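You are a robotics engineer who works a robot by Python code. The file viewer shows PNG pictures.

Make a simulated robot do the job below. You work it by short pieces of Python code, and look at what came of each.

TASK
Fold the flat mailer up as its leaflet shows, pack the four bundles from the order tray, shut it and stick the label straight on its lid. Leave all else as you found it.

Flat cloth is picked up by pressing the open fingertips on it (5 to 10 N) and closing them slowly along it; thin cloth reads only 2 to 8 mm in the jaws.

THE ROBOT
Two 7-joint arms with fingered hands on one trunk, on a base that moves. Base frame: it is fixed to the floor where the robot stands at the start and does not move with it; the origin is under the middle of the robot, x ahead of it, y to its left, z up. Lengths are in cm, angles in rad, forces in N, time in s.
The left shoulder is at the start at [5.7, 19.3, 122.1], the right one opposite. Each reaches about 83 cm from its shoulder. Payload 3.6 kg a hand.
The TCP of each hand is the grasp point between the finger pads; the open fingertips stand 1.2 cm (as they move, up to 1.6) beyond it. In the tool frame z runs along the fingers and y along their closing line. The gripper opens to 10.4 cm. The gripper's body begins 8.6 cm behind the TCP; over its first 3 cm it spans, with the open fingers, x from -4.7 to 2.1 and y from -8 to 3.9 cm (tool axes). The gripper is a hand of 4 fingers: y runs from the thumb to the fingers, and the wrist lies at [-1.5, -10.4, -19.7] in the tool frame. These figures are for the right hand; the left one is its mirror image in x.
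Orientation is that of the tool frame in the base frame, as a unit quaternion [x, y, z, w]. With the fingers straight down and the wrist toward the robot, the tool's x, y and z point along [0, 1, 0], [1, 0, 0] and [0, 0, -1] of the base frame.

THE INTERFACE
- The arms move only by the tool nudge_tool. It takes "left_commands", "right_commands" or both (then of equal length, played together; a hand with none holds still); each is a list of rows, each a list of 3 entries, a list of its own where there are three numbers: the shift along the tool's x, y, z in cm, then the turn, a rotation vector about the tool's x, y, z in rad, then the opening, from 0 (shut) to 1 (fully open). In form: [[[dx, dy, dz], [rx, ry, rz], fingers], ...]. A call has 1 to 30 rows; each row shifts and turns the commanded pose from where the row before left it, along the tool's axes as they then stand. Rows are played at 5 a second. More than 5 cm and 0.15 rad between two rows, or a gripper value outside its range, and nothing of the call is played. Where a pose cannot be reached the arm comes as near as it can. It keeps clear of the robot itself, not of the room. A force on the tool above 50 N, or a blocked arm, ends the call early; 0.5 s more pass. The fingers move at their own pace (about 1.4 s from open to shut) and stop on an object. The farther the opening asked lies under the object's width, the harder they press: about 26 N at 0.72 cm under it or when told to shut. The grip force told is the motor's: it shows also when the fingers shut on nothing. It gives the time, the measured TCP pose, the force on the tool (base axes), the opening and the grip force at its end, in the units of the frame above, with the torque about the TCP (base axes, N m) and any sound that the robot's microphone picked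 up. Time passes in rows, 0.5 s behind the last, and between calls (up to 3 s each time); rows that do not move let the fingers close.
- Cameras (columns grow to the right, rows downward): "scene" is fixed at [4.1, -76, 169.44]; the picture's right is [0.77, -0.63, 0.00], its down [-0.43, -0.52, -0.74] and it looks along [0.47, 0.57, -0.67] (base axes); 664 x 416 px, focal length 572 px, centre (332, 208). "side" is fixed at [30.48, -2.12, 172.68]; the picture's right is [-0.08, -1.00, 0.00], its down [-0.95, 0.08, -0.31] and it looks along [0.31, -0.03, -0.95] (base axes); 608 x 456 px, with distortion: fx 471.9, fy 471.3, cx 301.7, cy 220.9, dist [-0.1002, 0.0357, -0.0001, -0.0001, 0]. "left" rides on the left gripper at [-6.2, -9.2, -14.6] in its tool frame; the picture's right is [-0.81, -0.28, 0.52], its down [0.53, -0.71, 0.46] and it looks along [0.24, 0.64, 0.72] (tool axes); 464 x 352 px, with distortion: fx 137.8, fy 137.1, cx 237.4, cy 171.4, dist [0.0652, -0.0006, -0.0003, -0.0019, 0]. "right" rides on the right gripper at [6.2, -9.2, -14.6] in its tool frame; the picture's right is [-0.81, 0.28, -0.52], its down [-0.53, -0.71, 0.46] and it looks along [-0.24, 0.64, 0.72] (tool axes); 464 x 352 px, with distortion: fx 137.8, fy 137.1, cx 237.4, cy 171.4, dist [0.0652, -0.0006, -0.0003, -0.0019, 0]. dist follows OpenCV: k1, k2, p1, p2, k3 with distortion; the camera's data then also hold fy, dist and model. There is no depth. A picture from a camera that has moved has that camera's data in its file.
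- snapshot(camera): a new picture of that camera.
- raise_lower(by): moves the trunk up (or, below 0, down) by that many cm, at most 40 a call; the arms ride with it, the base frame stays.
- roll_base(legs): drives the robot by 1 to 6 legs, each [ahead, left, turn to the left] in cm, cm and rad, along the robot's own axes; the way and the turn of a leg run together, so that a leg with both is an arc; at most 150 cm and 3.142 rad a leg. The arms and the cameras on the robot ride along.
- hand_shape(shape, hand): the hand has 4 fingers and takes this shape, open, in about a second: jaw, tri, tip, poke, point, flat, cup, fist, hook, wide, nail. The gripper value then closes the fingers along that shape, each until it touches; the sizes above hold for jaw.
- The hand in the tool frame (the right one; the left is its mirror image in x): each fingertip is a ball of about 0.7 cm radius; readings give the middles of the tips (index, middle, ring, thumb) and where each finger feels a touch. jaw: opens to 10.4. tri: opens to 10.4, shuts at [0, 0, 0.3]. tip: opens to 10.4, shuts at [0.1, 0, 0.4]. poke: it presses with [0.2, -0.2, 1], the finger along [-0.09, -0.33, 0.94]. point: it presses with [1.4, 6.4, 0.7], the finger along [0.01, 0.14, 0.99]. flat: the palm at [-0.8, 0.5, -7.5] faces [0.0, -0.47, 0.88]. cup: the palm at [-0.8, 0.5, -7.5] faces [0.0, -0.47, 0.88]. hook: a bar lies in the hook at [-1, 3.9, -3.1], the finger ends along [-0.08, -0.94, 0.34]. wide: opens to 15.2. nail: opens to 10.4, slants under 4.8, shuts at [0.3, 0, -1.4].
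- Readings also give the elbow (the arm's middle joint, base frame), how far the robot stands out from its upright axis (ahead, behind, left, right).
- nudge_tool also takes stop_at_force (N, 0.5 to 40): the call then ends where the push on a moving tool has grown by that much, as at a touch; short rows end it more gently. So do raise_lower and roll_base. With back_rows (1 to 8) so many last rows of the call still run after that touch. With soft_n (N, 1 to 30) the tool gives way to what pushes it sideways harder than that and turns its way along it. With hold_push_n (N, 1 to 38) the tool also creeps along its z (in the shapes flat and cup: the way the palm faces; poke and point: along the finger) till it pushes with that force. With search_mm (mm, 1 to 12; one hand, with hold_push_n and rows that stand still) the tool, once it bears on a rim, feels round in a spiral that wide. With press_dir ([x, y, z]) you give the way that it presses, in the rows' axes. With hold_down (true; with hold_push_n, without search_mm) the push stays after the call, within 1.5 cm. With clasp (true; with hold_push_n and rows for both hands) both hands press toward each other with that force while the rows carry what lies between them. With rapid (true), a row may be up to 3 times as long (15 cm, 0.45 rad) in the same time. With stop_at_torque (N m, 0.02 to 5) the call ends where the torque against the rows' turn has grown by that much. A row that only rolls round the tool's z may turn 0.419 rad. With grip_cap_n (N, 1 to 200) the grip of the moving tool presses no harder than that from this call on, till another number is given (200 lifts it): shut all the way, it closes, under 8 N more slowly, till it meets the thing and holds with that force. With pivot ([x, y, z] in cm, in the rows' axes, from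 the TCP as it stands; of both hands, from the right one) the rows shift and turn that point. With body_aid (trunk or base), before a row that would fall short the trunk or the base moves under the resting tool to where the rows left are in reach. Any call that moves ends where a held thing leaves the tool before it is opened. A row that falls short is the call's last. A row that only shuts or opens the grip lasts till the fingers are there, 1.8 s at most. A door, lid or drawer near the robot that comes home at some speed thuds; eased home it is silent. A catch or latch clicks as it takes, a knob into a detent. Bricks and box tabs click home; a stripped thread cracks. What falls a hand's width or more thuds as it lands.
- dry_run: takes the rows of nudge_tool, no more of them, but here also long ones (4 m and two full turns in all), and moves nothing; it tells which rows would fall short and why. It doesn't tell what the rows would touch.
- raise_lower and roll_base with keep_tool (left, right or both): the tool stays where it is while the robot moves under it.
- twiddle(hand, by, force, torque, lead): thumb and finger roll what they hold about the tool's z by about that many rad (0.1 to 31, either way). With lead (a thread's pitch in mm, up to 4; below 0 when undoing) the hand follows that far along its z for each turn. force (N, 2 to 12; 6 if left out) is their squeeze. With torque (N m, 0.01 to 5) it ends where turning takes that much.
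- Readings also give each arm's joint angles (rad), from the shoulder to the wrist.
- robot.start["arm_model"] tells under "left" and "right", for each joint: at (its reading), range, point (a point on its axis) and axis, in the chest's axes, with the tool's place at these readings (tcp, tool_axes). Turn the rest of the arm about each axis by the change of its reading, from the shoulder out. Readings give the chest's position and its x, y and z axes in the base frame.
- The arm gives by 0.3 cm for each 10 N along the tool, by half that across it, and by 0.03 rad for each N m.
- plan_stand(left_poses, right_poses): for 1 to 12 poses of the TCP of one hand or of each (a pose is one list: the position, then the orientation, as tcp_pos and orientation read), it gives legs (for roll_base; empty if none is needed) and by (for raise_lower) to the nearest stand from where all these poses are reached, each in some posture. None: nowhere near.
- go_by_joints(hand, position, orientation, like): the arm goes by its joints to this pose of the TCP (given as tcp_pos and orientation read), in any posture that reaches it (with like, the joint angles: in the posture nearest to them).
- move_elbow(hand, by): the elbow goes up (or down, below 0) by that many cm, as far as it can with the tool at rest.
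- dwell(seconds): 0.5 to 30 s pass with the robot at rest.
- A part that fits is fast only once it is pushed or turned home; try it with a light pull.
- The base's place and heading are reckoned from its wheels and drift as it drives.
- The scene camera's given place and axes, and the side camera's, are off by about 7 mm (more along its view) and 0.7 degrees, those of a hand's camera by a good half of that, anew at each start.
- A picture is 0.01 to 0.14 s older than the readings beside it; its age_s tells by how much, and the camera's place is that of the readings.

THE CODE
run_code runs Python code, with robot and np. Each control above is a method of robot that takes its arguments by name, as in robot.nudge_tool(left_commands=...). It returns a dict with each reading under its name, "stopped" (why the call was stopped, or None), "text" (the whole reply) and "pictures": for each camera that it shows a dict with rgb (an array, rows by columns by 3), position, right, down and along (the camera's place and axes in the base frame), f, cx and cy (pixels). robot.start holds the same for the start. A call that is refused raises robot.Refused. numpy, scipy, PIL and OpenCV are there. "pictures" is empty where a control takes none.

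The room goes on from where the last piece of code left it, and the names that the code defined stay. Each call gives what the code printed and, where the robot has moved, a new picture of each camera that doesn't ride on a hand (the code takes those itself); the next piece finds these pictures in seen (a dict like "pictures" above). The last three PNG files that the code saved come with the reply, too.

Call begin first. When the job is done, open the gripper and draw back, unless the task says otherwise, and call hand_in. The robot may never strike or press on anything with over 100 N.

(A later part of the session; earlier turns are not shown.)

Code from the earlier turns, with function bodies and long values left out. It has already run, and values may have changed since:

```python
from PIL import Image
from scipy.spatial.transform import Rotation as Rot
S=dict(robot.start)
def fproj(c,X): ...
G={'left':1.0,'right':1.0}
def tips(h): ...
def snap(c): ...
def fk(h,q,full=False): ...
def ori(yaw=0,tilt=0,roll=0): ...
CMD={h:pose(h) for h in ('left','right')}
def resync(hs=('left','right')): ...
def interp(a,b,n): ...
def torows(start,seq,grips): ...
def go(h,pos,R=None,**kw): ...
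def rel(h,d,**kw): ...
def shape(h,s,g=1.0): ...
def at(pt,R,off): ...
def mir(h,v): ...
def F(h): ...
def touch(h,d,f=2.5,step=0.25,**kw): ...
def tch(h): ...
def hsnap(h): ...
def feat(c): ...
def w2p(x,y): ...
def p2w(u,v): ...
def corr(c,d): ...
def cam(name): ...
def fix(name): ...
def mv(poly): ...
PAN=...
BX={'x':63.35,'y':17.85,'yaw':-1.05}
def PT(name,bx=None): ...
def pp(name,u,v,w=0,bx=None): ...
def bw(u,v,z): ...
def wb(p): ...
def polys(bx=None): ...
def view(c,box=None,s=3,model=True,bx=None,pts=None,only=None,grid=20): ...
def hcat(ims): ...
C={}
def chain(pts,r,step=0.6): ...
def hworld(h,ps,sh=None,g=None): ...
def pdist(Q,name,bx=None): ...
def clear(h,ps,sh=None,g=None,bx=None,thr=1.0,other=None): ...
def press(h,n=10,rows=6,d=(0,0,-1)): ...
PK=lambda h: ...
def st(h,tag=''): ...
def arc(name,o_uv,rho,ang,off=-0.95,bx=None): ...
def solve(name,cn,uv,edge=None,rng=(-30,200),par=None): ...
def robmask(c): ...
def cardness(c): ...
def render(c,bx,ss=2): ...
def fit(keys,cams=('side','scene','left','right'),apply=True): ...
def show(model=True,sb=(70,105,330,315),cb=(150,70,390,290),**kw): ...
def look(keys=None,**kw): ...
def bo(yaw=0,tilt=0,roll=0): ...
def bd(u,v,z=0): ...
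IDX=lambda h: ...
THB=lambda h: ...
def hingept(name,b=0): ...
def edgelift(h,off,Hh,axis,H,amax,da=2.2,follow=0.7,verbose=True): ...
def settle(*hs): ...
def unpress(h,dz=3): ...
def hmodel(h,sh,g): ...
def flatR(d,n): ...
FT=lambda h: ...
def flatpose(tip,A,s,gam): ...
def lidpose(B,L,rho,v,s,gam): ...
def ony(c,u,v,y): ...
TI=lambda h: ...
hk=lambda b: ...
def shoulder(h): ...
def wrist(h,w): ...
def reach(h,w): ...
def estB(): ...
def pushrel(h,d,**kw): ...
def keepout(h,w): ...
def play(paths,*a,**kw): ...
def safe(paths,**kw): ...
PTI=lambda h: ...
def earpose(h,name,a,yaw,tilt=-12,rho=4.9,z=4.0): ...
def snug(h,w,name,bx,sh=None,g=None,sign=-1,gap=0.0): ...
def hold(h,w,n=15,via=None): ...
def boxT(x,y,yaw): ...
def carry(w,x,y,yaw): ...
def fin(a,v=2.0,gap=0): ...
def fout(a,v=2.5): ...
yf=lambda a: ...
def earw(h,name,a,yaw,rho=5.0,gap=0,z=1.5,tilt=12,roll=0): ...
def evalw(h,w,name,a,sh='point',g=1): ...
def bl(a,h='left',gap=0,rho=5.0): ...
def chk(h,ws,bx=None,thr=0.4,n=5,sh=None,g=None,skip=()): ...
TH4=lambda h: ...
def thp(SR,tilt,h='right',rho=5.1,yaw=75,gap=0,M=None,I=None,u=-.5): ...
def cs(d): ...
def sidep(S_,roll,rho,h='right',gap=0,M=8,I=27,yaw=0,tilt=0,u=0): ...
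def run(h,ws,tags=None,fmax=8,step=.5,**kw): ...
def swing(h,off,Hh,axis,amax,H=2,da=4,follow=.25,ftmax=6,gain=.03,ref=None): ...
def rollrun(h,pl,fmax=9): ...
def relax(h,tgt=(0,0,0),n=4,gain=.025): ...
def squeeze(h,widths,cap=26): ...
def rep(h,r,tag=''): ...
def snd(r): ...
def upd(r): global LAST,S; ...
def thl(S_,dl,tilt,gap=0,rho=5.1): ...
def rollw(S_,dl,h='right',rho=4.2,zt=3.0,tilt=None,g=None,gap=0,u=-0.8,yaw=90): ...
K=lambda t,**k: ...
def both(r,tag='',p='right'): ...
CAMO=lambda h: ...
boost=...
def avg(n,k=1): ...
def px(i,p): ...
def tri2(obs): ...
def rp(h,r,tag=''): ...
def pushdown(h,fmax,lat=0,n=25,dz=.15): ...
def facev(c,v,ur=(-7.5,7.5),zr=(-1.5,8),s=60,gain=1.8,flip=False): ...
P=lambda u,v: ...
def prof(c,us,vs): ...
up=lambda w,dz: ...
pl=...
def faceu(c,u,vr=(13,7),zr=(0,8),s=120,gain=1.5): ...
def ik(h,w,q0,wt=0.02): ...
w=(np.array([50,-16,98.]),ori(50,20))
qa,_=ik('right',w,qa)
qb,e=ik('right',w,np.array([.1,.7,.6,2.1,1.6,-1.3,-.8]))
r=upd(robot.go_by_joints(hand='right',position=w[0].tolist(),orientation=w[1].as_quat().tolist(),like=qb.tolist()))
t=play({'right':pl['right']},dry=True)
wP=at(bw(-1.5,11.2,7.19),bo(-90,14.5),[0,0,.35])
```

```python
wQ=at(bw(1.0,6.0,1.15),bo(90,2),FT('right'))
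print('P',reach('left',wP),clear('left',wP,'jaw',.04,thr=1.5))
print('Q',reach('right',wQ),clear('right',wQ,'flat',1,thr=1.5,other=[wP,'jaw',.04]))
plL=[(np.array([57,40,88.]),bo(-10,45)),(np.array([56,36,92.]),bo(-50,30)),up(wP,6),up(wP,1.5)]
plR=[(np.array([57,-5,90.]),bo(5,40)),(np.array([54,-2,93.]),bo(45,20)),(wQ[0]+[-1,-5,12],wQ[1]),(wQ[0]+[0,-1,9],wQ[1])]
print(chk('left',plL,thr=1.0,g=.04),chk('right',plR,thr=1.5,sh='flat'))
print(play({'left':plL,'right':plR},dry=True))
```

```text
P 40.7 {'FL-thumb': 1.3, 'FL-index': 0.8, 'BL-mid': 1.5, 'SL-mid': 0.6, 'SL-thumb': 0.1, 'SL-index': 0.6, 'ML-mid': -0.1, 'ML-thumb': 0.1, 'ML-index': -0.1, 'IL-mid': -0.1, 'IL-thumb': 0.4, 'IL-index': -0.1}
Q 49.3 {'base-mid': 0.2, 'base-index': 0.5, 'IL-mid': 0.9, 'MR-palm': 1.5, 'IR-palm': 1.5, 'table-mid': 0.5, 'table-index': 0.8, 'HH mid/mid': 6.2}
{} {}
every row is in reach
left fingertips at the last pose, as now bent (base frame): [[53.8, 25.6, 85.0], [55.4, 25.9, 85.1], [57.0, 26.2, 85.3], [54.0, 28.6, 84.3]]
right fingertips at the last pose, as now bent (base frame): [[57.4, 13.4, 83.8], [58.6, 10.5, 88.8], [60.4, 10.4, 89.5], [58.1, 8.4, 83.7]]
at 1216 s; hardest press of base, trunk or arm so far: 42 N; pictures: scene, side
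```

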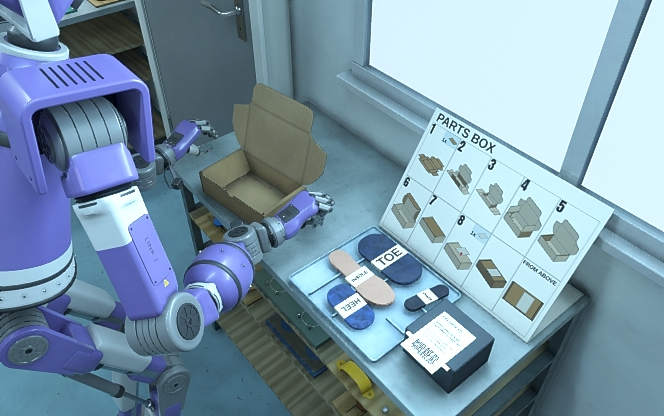

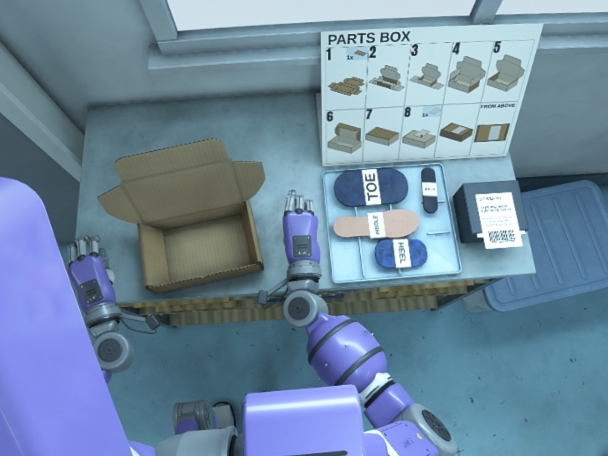

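```python
safe({'left':plL[:2],'right':plR[:2]},grip={'left':.04,'right':G['right']})
shape('right','flat')
safe({'left':plL[2:],'right':plR[2:]}); settle('left','right')
print(S['left_fingertips'],S['right_fingertips'])
r=touch('left',[0,0,-2.2],f=2,step=.15); rp('left',r); print(r['stopped'])
for n in ('side','scene','left','right'): C[n]=cam(n)
show()
```

```text
[[-0.57, 0.84, 0.43], [1.11, 1.0, 0.37], [2.64, 1.1, 0.01], [-0.01, -1.01, 0.3]] [[1.24, 9.61, -2.5], [-1.03, 10.57, -2.01], [-3.24, 9.73, -2.48], [4.09, 5.73, -4.74]]
 tcp [11.37  7.49] F [-0.1  0.2  0.7] w 0.62 g 0.2 [] mid [1.11, 1.0, 0.37] ["stopped in row 12 (left hand): the force on the tool changed by as much as was asked; the commanded pose now lies on the row's line, as far along as the tool got"]
stopped in row 12 (left hand): the force on the tool changed by as much as was asked; the commanded pose now lies on the row's line, as far along as the tool got
at 1227 s; hardest press of base, trunk or arm so far: 42 N; pictures: scene, side, a.png, b.png
```

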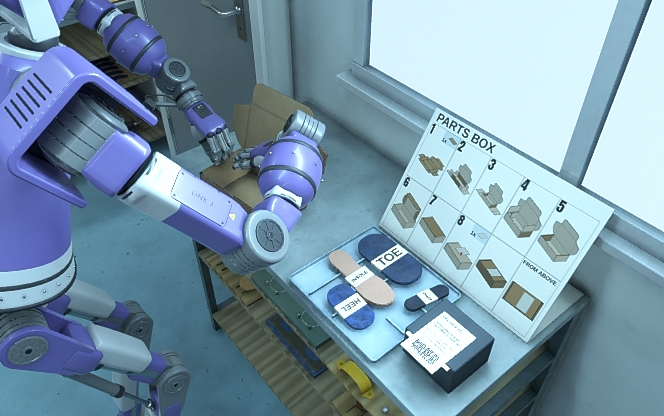

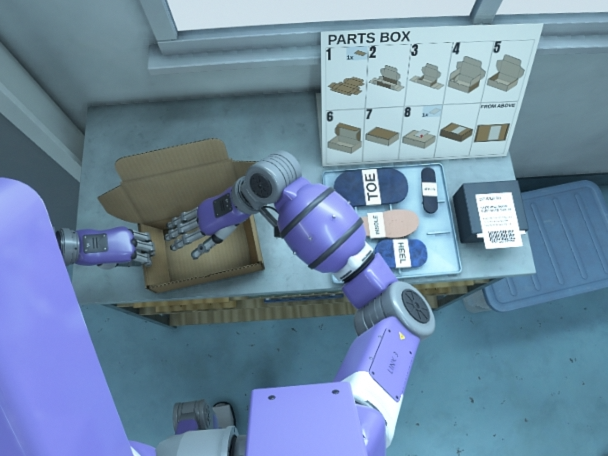

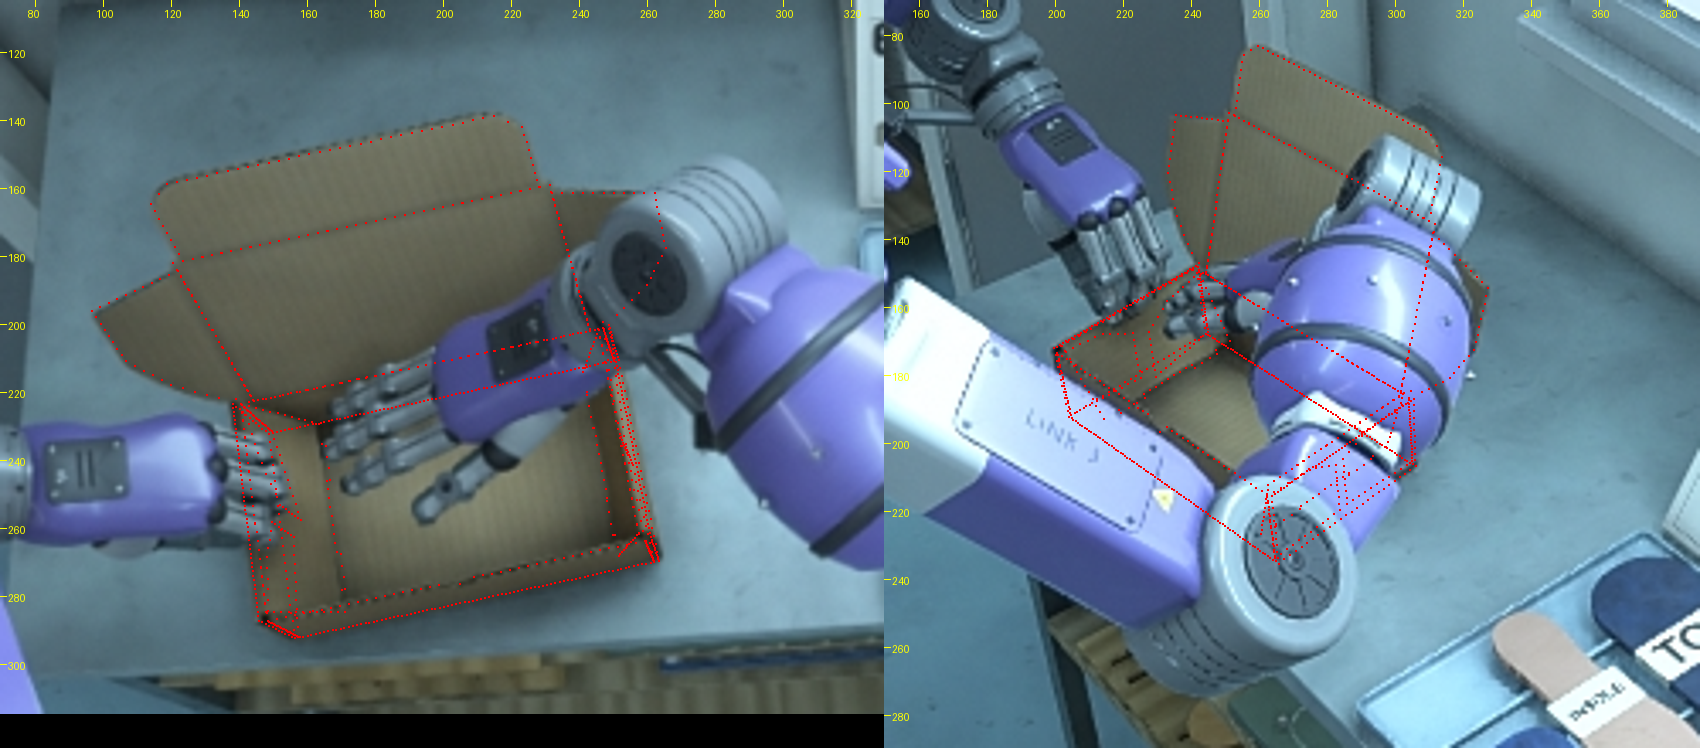

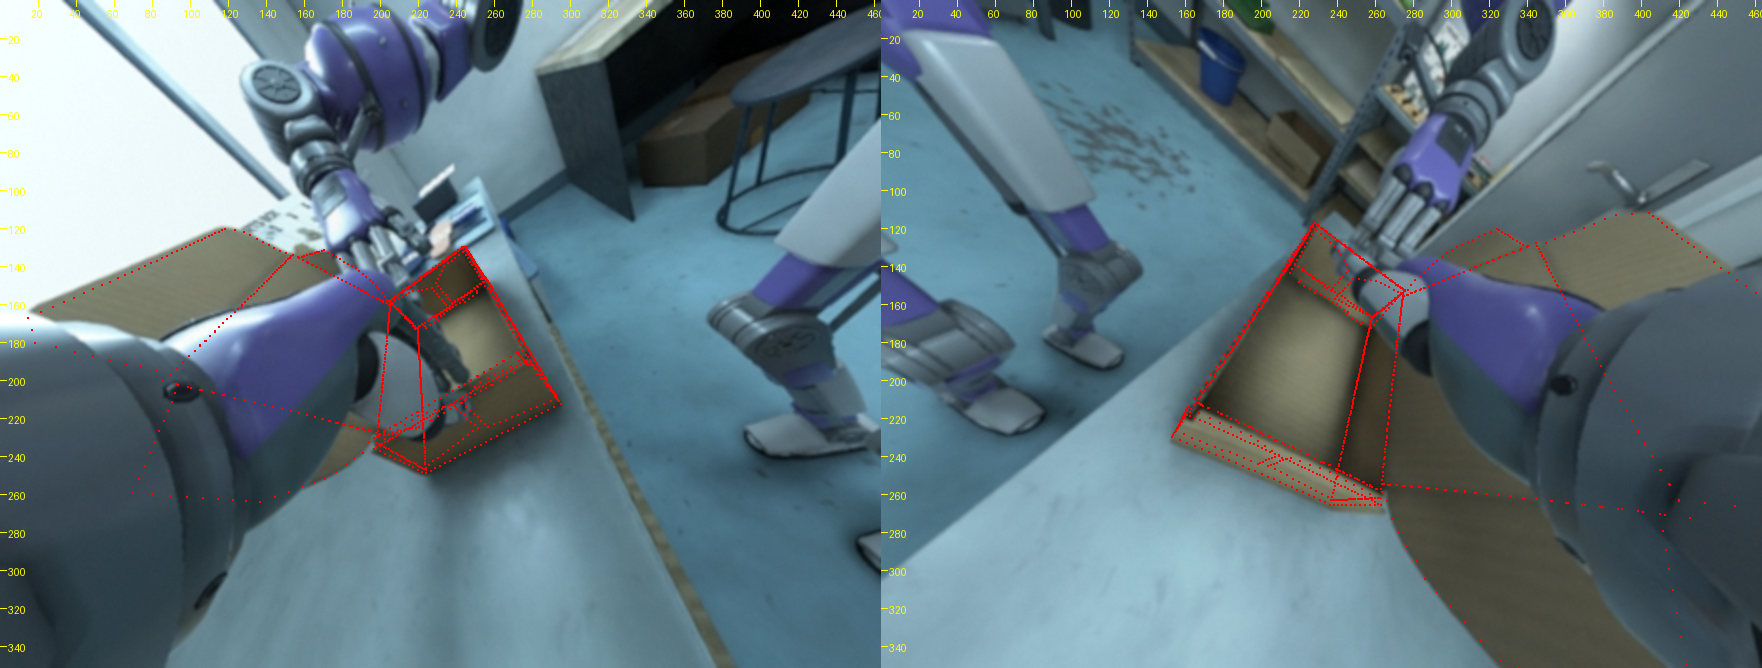

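```python
def tb(h): return [None if a is None else np.round(wb(a),2).tolist() for a in (tch(h) or [])]
def Fb(h): return np.round(Rot.from_euler('z',-BX['yaw'],degrees=True).apply(F(h)),1)
def tipb(h): return np.round([wb(t) for t in tips(h)],2).tolist()
r=press('left',6,10); print('L',Fb('left'),tb('left'),tipb('left'))
FM=np.array(S['right_fingertips'][1])
wQ=at(bw(1.0,5.6,1.6),bo(90,1),FM)
print(chk('right',[wQ],thr=1.0,sh='flat'))
safe({'right':[wQ]},step=1.0); print('R',Fb('right'),tipb('right'))
r=touch('right',[0,0,-1.0],f=1.5,step=.1); print(r['stopped'] is not None,'R',Fb('right'),tb('right'),tipb('right'),'L',Fb('left'))
C['right']=cam('right'); Image.fromarray(view(boost(C['right'],1.6),(160,100,320,220),8,True,only=['IL','base'])).save('a.png')
```

```text
L [-0.  -0.8  5.2] [[-2.2, 10.76, 6.7], [-0.54, 10.9, 6.63], None, [-1.64, 11.77, 6.38]] [[-2.2, 10.3, 6.91], [-0.51, 10.37, 6.89], [1.03, 10.36, 7.26], [-1.65, 12.45, 6.45]]
{'base-mid': (0.3, 0), 'base-index': (0.6, 0), 'table-mid': (0.6, 0), 'table-index': (0.9, 0)}
R [-0.5 -0.5  0.1] [[-1.06, 4.6, 1.98], [1.22, 5.56, 1.51], [3.48, 4.74, 1.9], [-3.93, 0.69, 4.15]]
True R [0.6 0.8 1.3] [None, [1.26, 5.74, 0.3], None, None] [[-1.15, 4.64, 1.35], [1.28, 5.63, 0.89], [3.39, 4.78, 1.28], [-4.02, 0.72, 3.5]] L [0.2 1.1 5.3]
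at 1234 s; hardest press of base, trunk or arm so far: 42 N; pictures: scene, side, a.png
```

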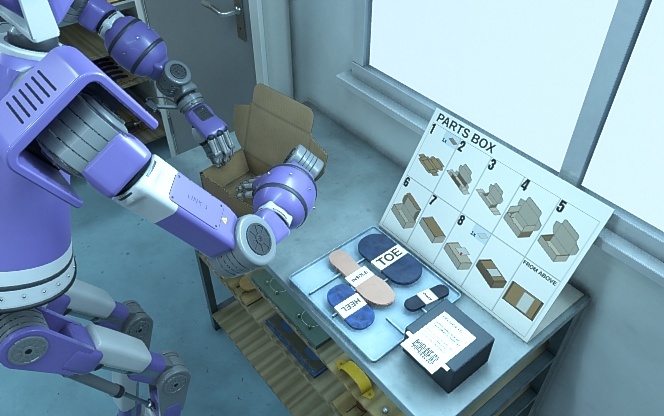

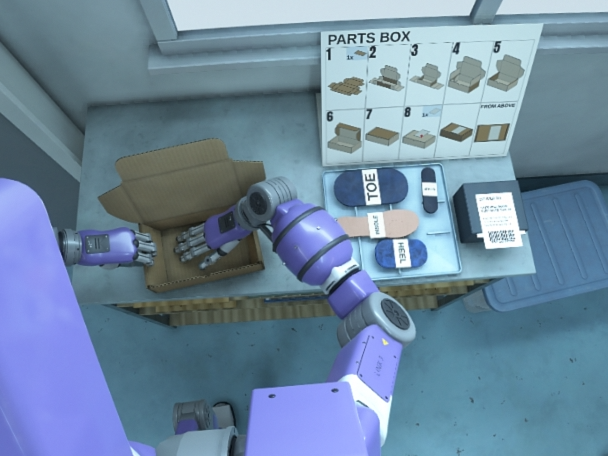

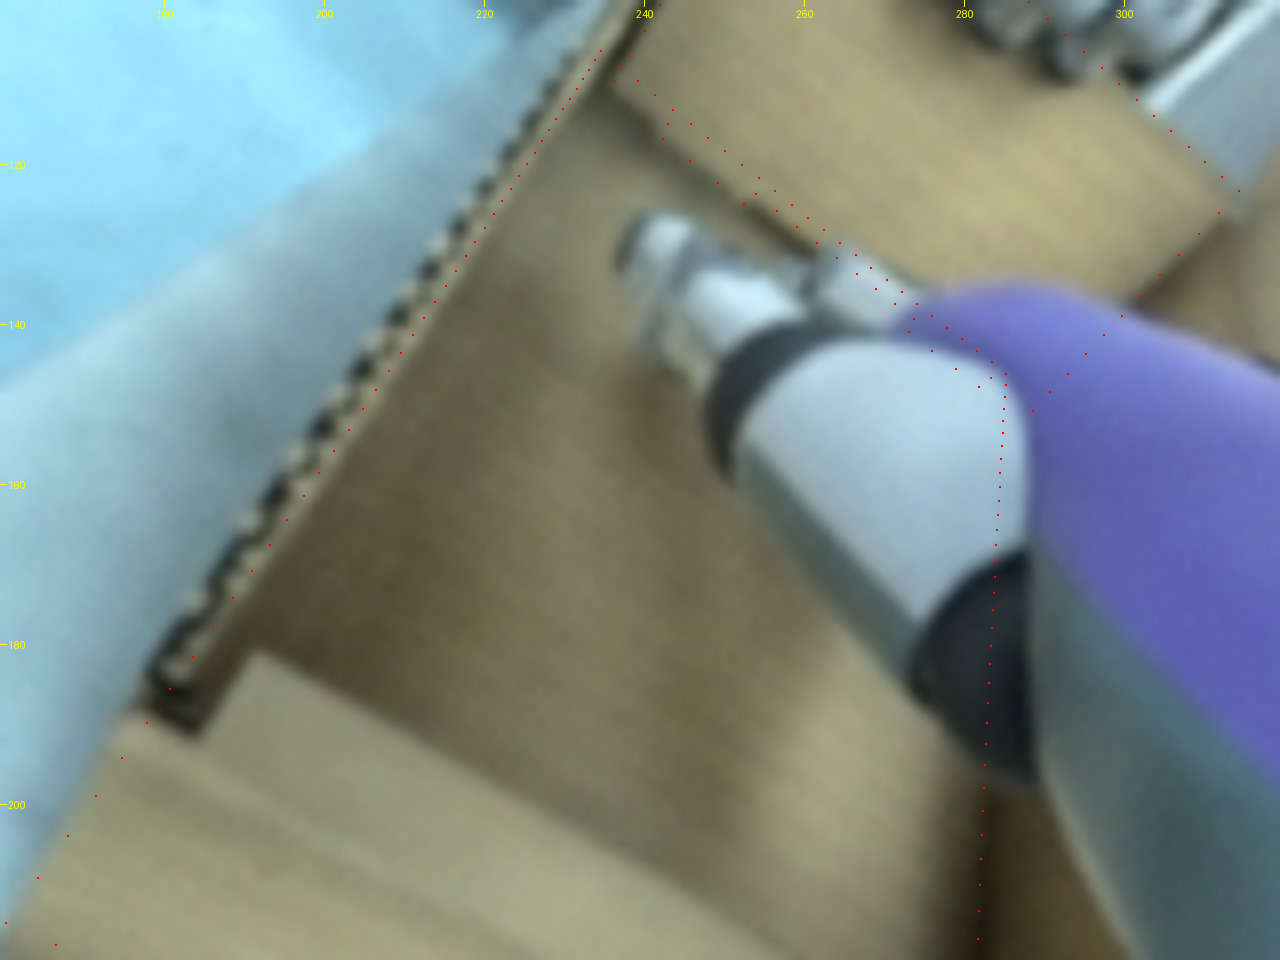

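```python
c=C['right']; C['side']=cam('side')
for phi in (28,32,36,40,44):
    H2=np.array([10.95,6.62]); e=H2+6.1*np.array([-np.sin(np.radians(phi)),-np.cos(np.radians(phi))])
    print(phi,e.round(2),fproj(c,np.array([bw(-6.05,*e),bw(6.05,*e)])).round(1).tolist(),fproj(C['side'],np.array([bw(0,*e)])).round(1).tolist())
Image.fromarray(hcat([view(boost(c,1.6),(225,95,315,160),10,False,grid=5),view(boost(C['side'],1.6),(135,215,195,285),10,False,grid=5)])).save('a.png')
```

```text
28 [8.09 1.23] [[235.7, 110.8], [286.8, 150.9]] [[165.7, 257.2]]
32 [7.72 1.45] [[235.8, 110.7], [287.7, 151.4]] [[167.2, 256.6]]
36 [7.36 1.68] [[236.0, 110.5], [288.6, 151.9]] [[168.5, 256.0]]
40 [7.03 1.95] [[236.3, 110.1], [289.8, 152.2]] [[169.8, 255.3]]
44 [6.71 2.23] [[236.7, 109.5], [291.0, 152.4]] [[170.9, 254.7]]
at 1234 s; hardest press of base, trunk or arm so far: 42 N; pictures: a.png
```

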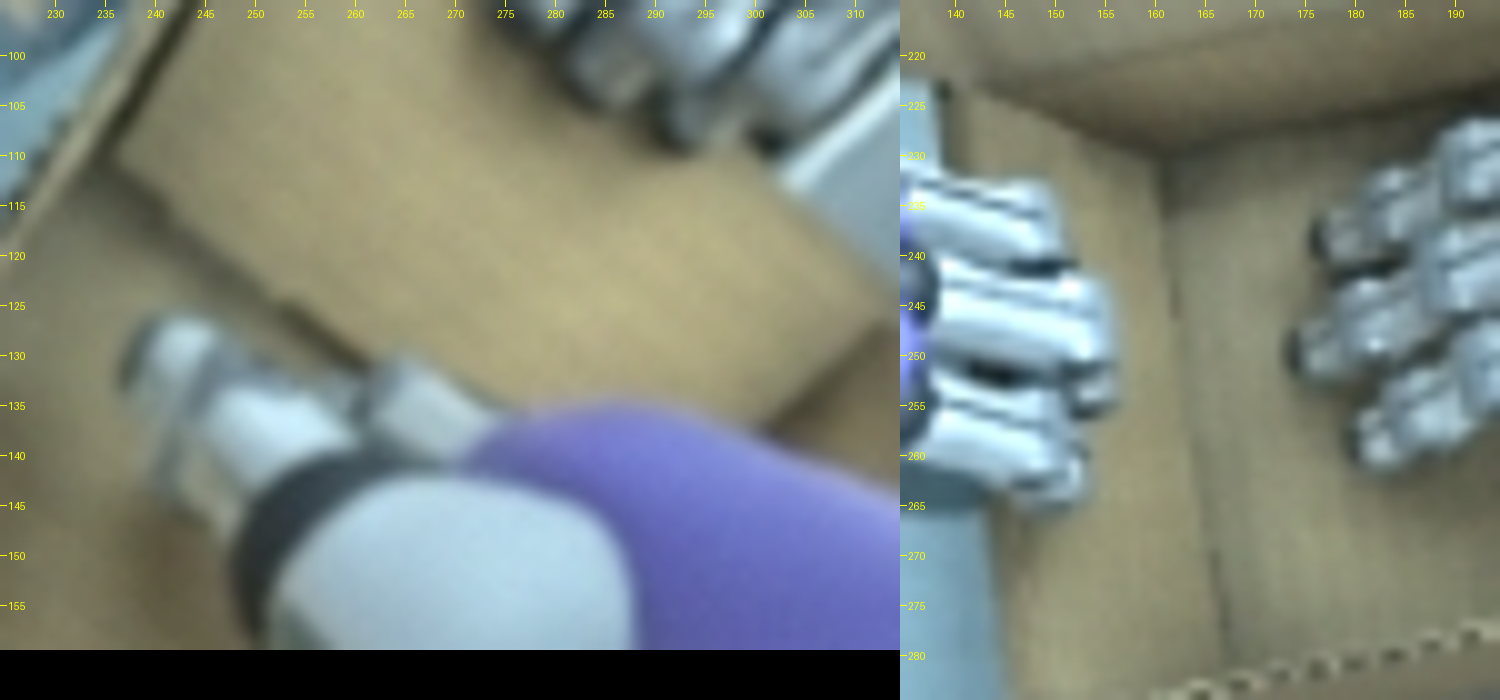

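```python
def rotabout(w,P,axis,deg):
    Q=Rot.from_rotvec(np.array(axis)*np.radians(deg)); return (P+Q.apply(w[0]-P),Q*w[1])
def step(h,w,g=None,n=2,hold=1,**kw):
    if g is not None: G[h]=g
    seq=interp(CMD[h],w,n)+[w]*hold
    r=upd(robot.nudge_tool(**{h+'_commands':torows(CMD[h],seq,[G[h]]*len(seq))},**kw)); CMD[h]=w
    if r['stopped']: print('STOP',r['stopped']); resync([h])
    return r
def corrF(h,tgt,gain=.02,mx=.12):
    e=F(h)-np.array(tgt); return np.clip(e*gain*np.array([1,1,1.4]),-mx,mx)
def sidecrop(s=1,name='a.png'):
    C['side']=cam('side'); uv=fproj(C['side'],np.array([bw(0,s*8,3)]))[0].astype(int)
    return view(boost(C['side'],1.6),(uv[0]-40,uv[1]-45,uv[0]+40,uv[1]+45),8,False,grid=5)
resync(['left'])
r=step('left',CMD['left'],g=0.0,hold=3,grip_cap_n=16); print(Fb('left'),S['left_gripper_width'],S['left_grasp_force'],tb('left'))
H1=bw(0,11.62,6.42); AX=bd(1,0)
ims=[]
for i in range(4):
    w=rotabout(CMD['left'],H1,-AX,8); w=(w[0]+corrF('left',[0,0,4]),w[1])
    r=step('left',w); print(i,Fb('left'),round(S['left_gripper_width'],2),S['left_grasp_force'],tb('left'),np.round(tipb('left')[1][1:],2))
    if r['stopped'] or np.linalg.norm(F('left'))>14: break
    if i in(1,3): ims.append(sidecrop())
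Image.fromarray(hcat(ims)).save('a.png')
```

```text
[-0.6 -0.8  4.7] 0.61 15.8 [[-2.0, 10.63, 6.72], [-0.31, 10.65, 6.66], [1.35, 10.8, 6.79], [-1.42, 11.5, 6.41]]
0 [ 1.2 -1.   4.6] 0.6 16.5 [[-1.89, 10.7, 6.6], [-0.34, 10.62, 6.54], [1.34, 10.81, 6.68], [-1.35, 11.72, 6.23]] [10.27  6.81]
1 [0.4 1.2 4. ] 0.59 15.8 [[-1.98, 10.62, 6.64], [-0.41, 10.76, 6.73], [1.26, 10.89, 6.77], [-1.39, 11.62, 6.12]] [10.33  6.97]
2 [-0.1  1.5  4.2] 0.51 5.3 [[-2.05, 10.73, 7.0], [-0.46, 10.8, 6.87], [1.21, 10.82, 7.01], [-1.45, 11.49, 6.27]] [10.58  7.42]
3 [-0.8  1.4  4.2] 0.51 4.7 [[-2.19, 10.88, 6.99], [-0.54, 10.88, 6.89], [1.26, 10.89, 6.87], [-1.53, 11.56, 6.16]] [10.78  7.41]
at 1239 s; hardest press of base, trunk or arm so far: 42 N; pictures: scene, side, a.png
```

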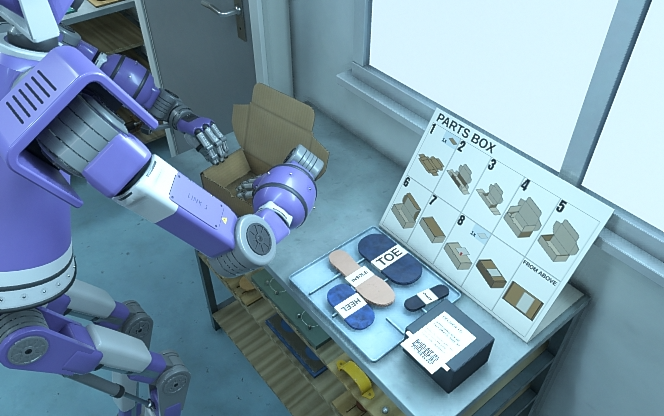

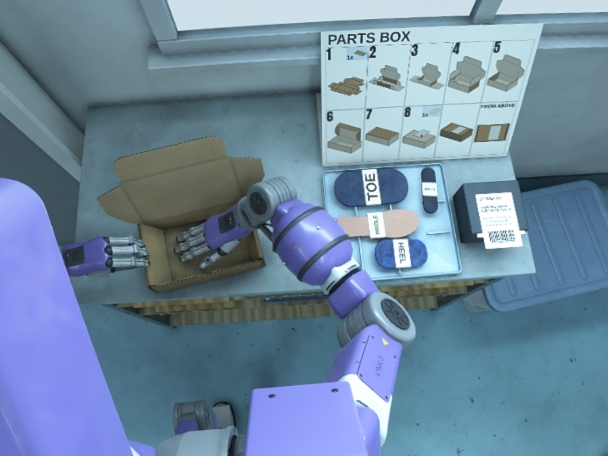

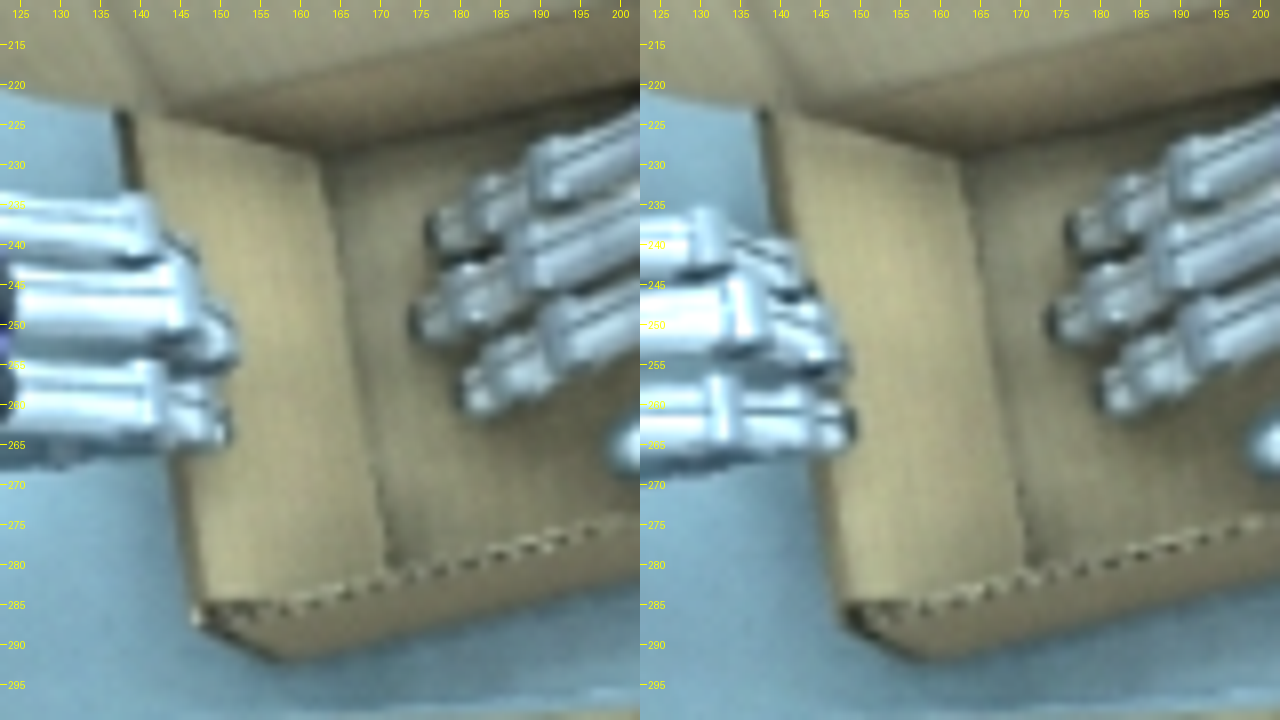

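```python
resync(['right'])
def ball(h,i=1): return tips(h)[i]
def q2(p): return np.round(wb(p)[1:],2)
w=at(bw(1.1,7.2,0.98),bo(90,1),FM)
r=play({'right':[w]},step=.4,quiet=True); print(q2(ball('right')),Fb('right'),tb('right'))
for i in range(6):
    r=step('right',(CMD['right'][0]+bd(0,.15,0),CMD['right'][1]),n=1,hold=0); print(q2(ball('right')),Fb('right'),tb('right'))
    t=tb('right')
    if len(t)>1 and t[1] is not None and t[1][2]>0.7: break
Image.fromarray(sidecrop()).save('a.png')
```

```text
[7.3 1. ] [ 0.2 -0.1  1. ] [None, [1.26, 7.24, 0.37], None, None]
[7.46 0.78] [-0.2 -0.6  0.1] [None, [1.27, 7.43, 0.21], None, None]
[7.59 0.91] [-0.6 -0.6  0. ] [None, [1.01, 7.6, 0.78], None, None]
at 1242 s; hardest press of base, trunk or arm so far: 42 N; pictures: scene, side, a.png
```

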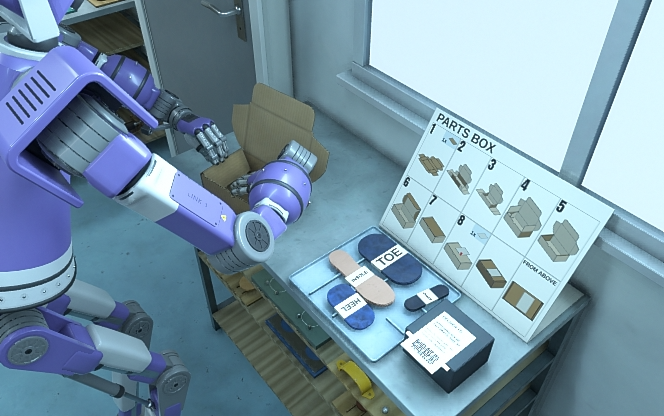

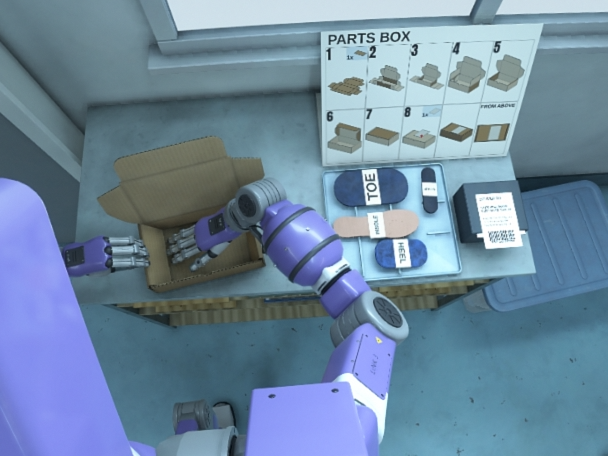

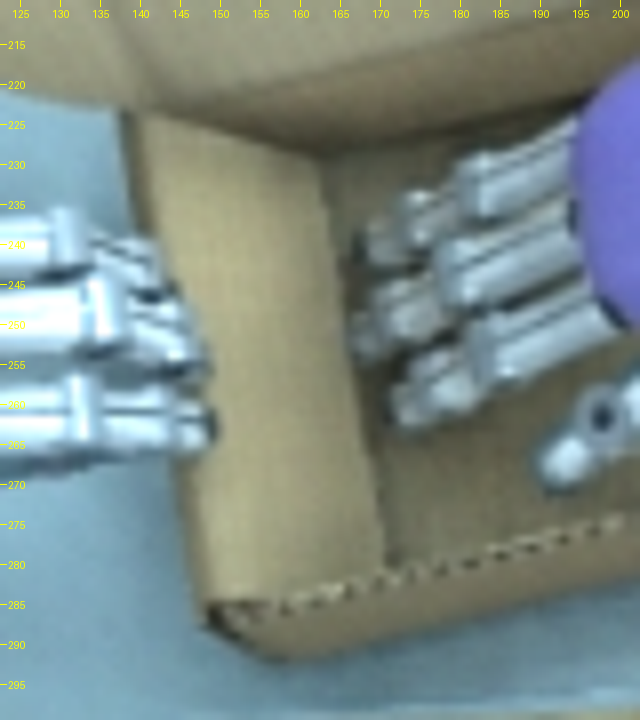

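```python
def lift(h,s,H2,amax,H=2.0,da=4,off=None,follow=0.0,n=25,gain=.04):
    off=FM if off is None else off
    Hh=bw(0,s*H2[0],H2[1]); axis=-s*bd(1,0)
    for i in range(n):
        p,R=CMD[h]; c=p+R.apply(off); cm=tips(h)[1]
        rad=cm-Hh; rad-=axis*(rad@axis); rho=np.linalg.norm(rad); rad/=rho; tan=np.cross(axis,rad)
        ang=np.degrees(np.arccos(-rad[2])); fr=F(h)@rad; ft=-F(h)@tan; t=tb(h)
        print('ang %.1f rho %.2f Fr %.1f Ft %.1f'%(ang,rho,fr,ft),q2(cm),[a[1:] if a else None for a in t],'P',Fb('left' if h=='right' else 'right'))
        if ang>amax or ft>6 or fr>9 or rho<5.2: return ang
        d=da if fr>H*.4 else da*.25
        Q=Rot.from_rotvec(axis*np.radians(d)); c2=Hh+Q.apply(c-Hh)-rad*np.clip((H-fr)*gain,-.15,.12)
        r=step(h,at(c2,Rot.from_rotvec(axis*np.radians(d*follow))*R,off),n=2,hold=0)
        if r['stopped']: return ang
r=step('right',(CMD['right'][0]+[0,0,.25],CMD['right'][1]),n=2,hold=0)
lift('right',1,(10.88,6.75),50,n=12)
Image.fromarray(sidecrop()).save('a.png')
```

```text
ang 29.7 rho 6.74 Fr 1.7 Ft -0.9 [7.54 0.9 ] [None, [8.04, 1.3], None, None] P [-0.   2.1  3.2]
ang 34.8 rho 6.44 Fr 0.5 Ft 0.0 [7.21 1.46] [None, [8.07, 1.54], None, None] P [0.  0.9 5.4]
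ang 36.4 rho 6.29 Fr -0.4 Ft -0.3 [7.15 1.69] [] P [-0.2  1.   4.8]
ang 34.8 rho 6.47 Fr 0.3 Ft -0.2 [7.18 1.44] [] P [-1.   0.5  4.7]
ang 35.6 rho 6.33 Fr -0.1 Ft -0.7 [7.19 1.61] [] P [-0.9  0.8  4.5]
ang 36.4 rho 6.38 Fr 0.0 Ft -0.4 [7.1  1.62] [] P [0.3 1.3 3.8]
ang 38.8 rho 6.16 Fr -0.1 Ft -0.2 [7.02 1.95] [] P [-0.2  1.6  3.5]
ang 40.8 rho 6.22 Fr 0.2 Ft -0.6 [6.82 2.04] [] P [1.1 0.7 4.5]
ang 40.9 rho 5.97 Fr 0.3 Ft -0.3 [6.97 2.24] [] P [-1.1  1.1  4.2]
ang 40.9 rho 5.97 Fr -0.7 Ft -0.1 [6.97 2.24] [] P [-1.   0.3  4.5]
ang 41.3 rho 5.90 Fr -0.3 Ft -0.1 [6.99 2.32] [] P [0.4 0.4 4. ]
ang 43.1 rho 5.68 Fr 0.5 Ft -0.4 [7.   2.61] [] P [-0.5  0.2  4.9]
at 1250 s; hardest press of base, trunk or arm so far: 42 N; pictures: scene, side, a.png
```

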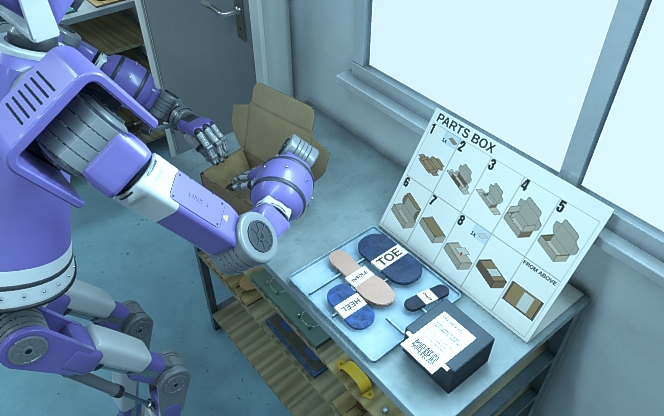

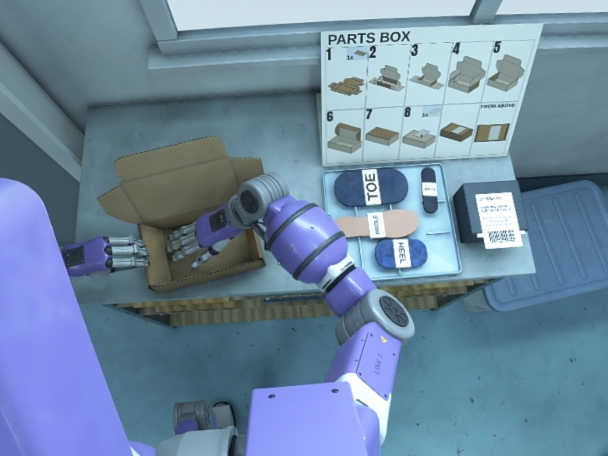

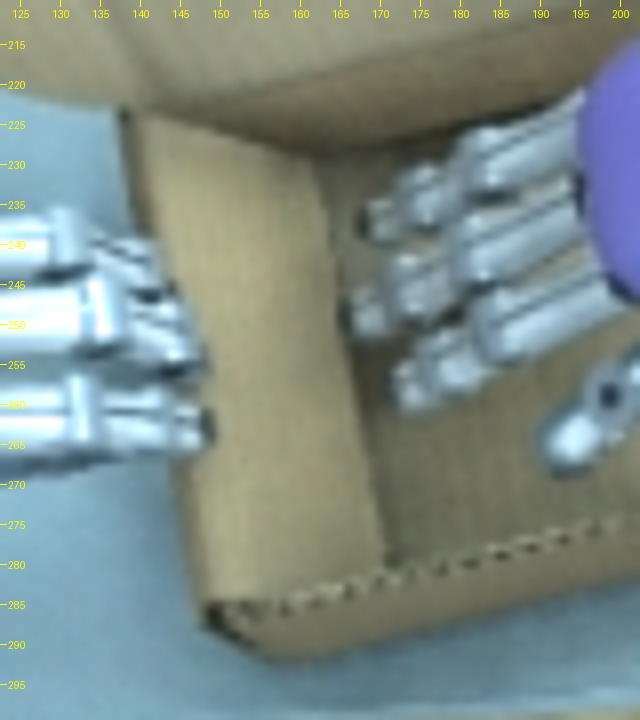

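```python
resync(['left','right'])
safe({'right':[(CMD['right'][0]+bd(0,-1.5,3),CMD['right'][1]),(CMD['right'][0]+bd(0,-6,12),CMD['right'][1])]})
r=step('left',CMD['left'],g=0.2,hold=2); print(Fb('left'),tb('left'))
safe({'left':[(CMD['left'][0]+[0,0,3],CMD['left'][1]),(bw(-1,15,17),bo(-90,10))]},step=1.5)
shape('left','hook'); print(S['left_fingertips'])
shape('right','jaw'); r=step('right',CMD['right'],g=.15,n=1,hold=5,grip_cap_n=14)
look(); fit(['x','y','yaw'],cams=('side','scene')); show()
```

```text
[ 0.  -0.4 -0.6] []
[[-0.81, 3.4, -1.57], [0.99, 3.88, -0.92], [2.78, 3.4, -1.37], [-4.88, 5.05, -4.26]]
Traceback (most recent call last):
  File "code27", line 6, in robmask
    Q,r,lab=hworld(h,pose(h));
            ~~~~~~^^^^^^^^^^^
  File "code15", line 39, in hworld
    X,lab=hmodel(h,sh or S[h+'_shape'],G[h] if g is None else g)
          ~~~~~~^^^^^^^^^^^^^^^^^^^^^^^^^^^^^^^^^^^^^^^^^^^^^^^^
  File "code36", line 4, in hmodel
    if sh!='flat': return _hm(h,sh,g)
                          ~~~^^^^^^^^
  File "code15", line 23, in hmodel
    v=np.array([np.interp(g,gs,A.reshape(len(gs),-1)[:,i]) for i in range(12)]).reshape(2,3,2)
                               ~~~~~~~~~^^^^^^^^^^^^
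ValueError: cannot reshape array of size 0 into shape (0,newaxis)
at 1262 s; hardest press of base, trunk or arm so far: 42 N; pictures: scene, side, a.png, b.png
```

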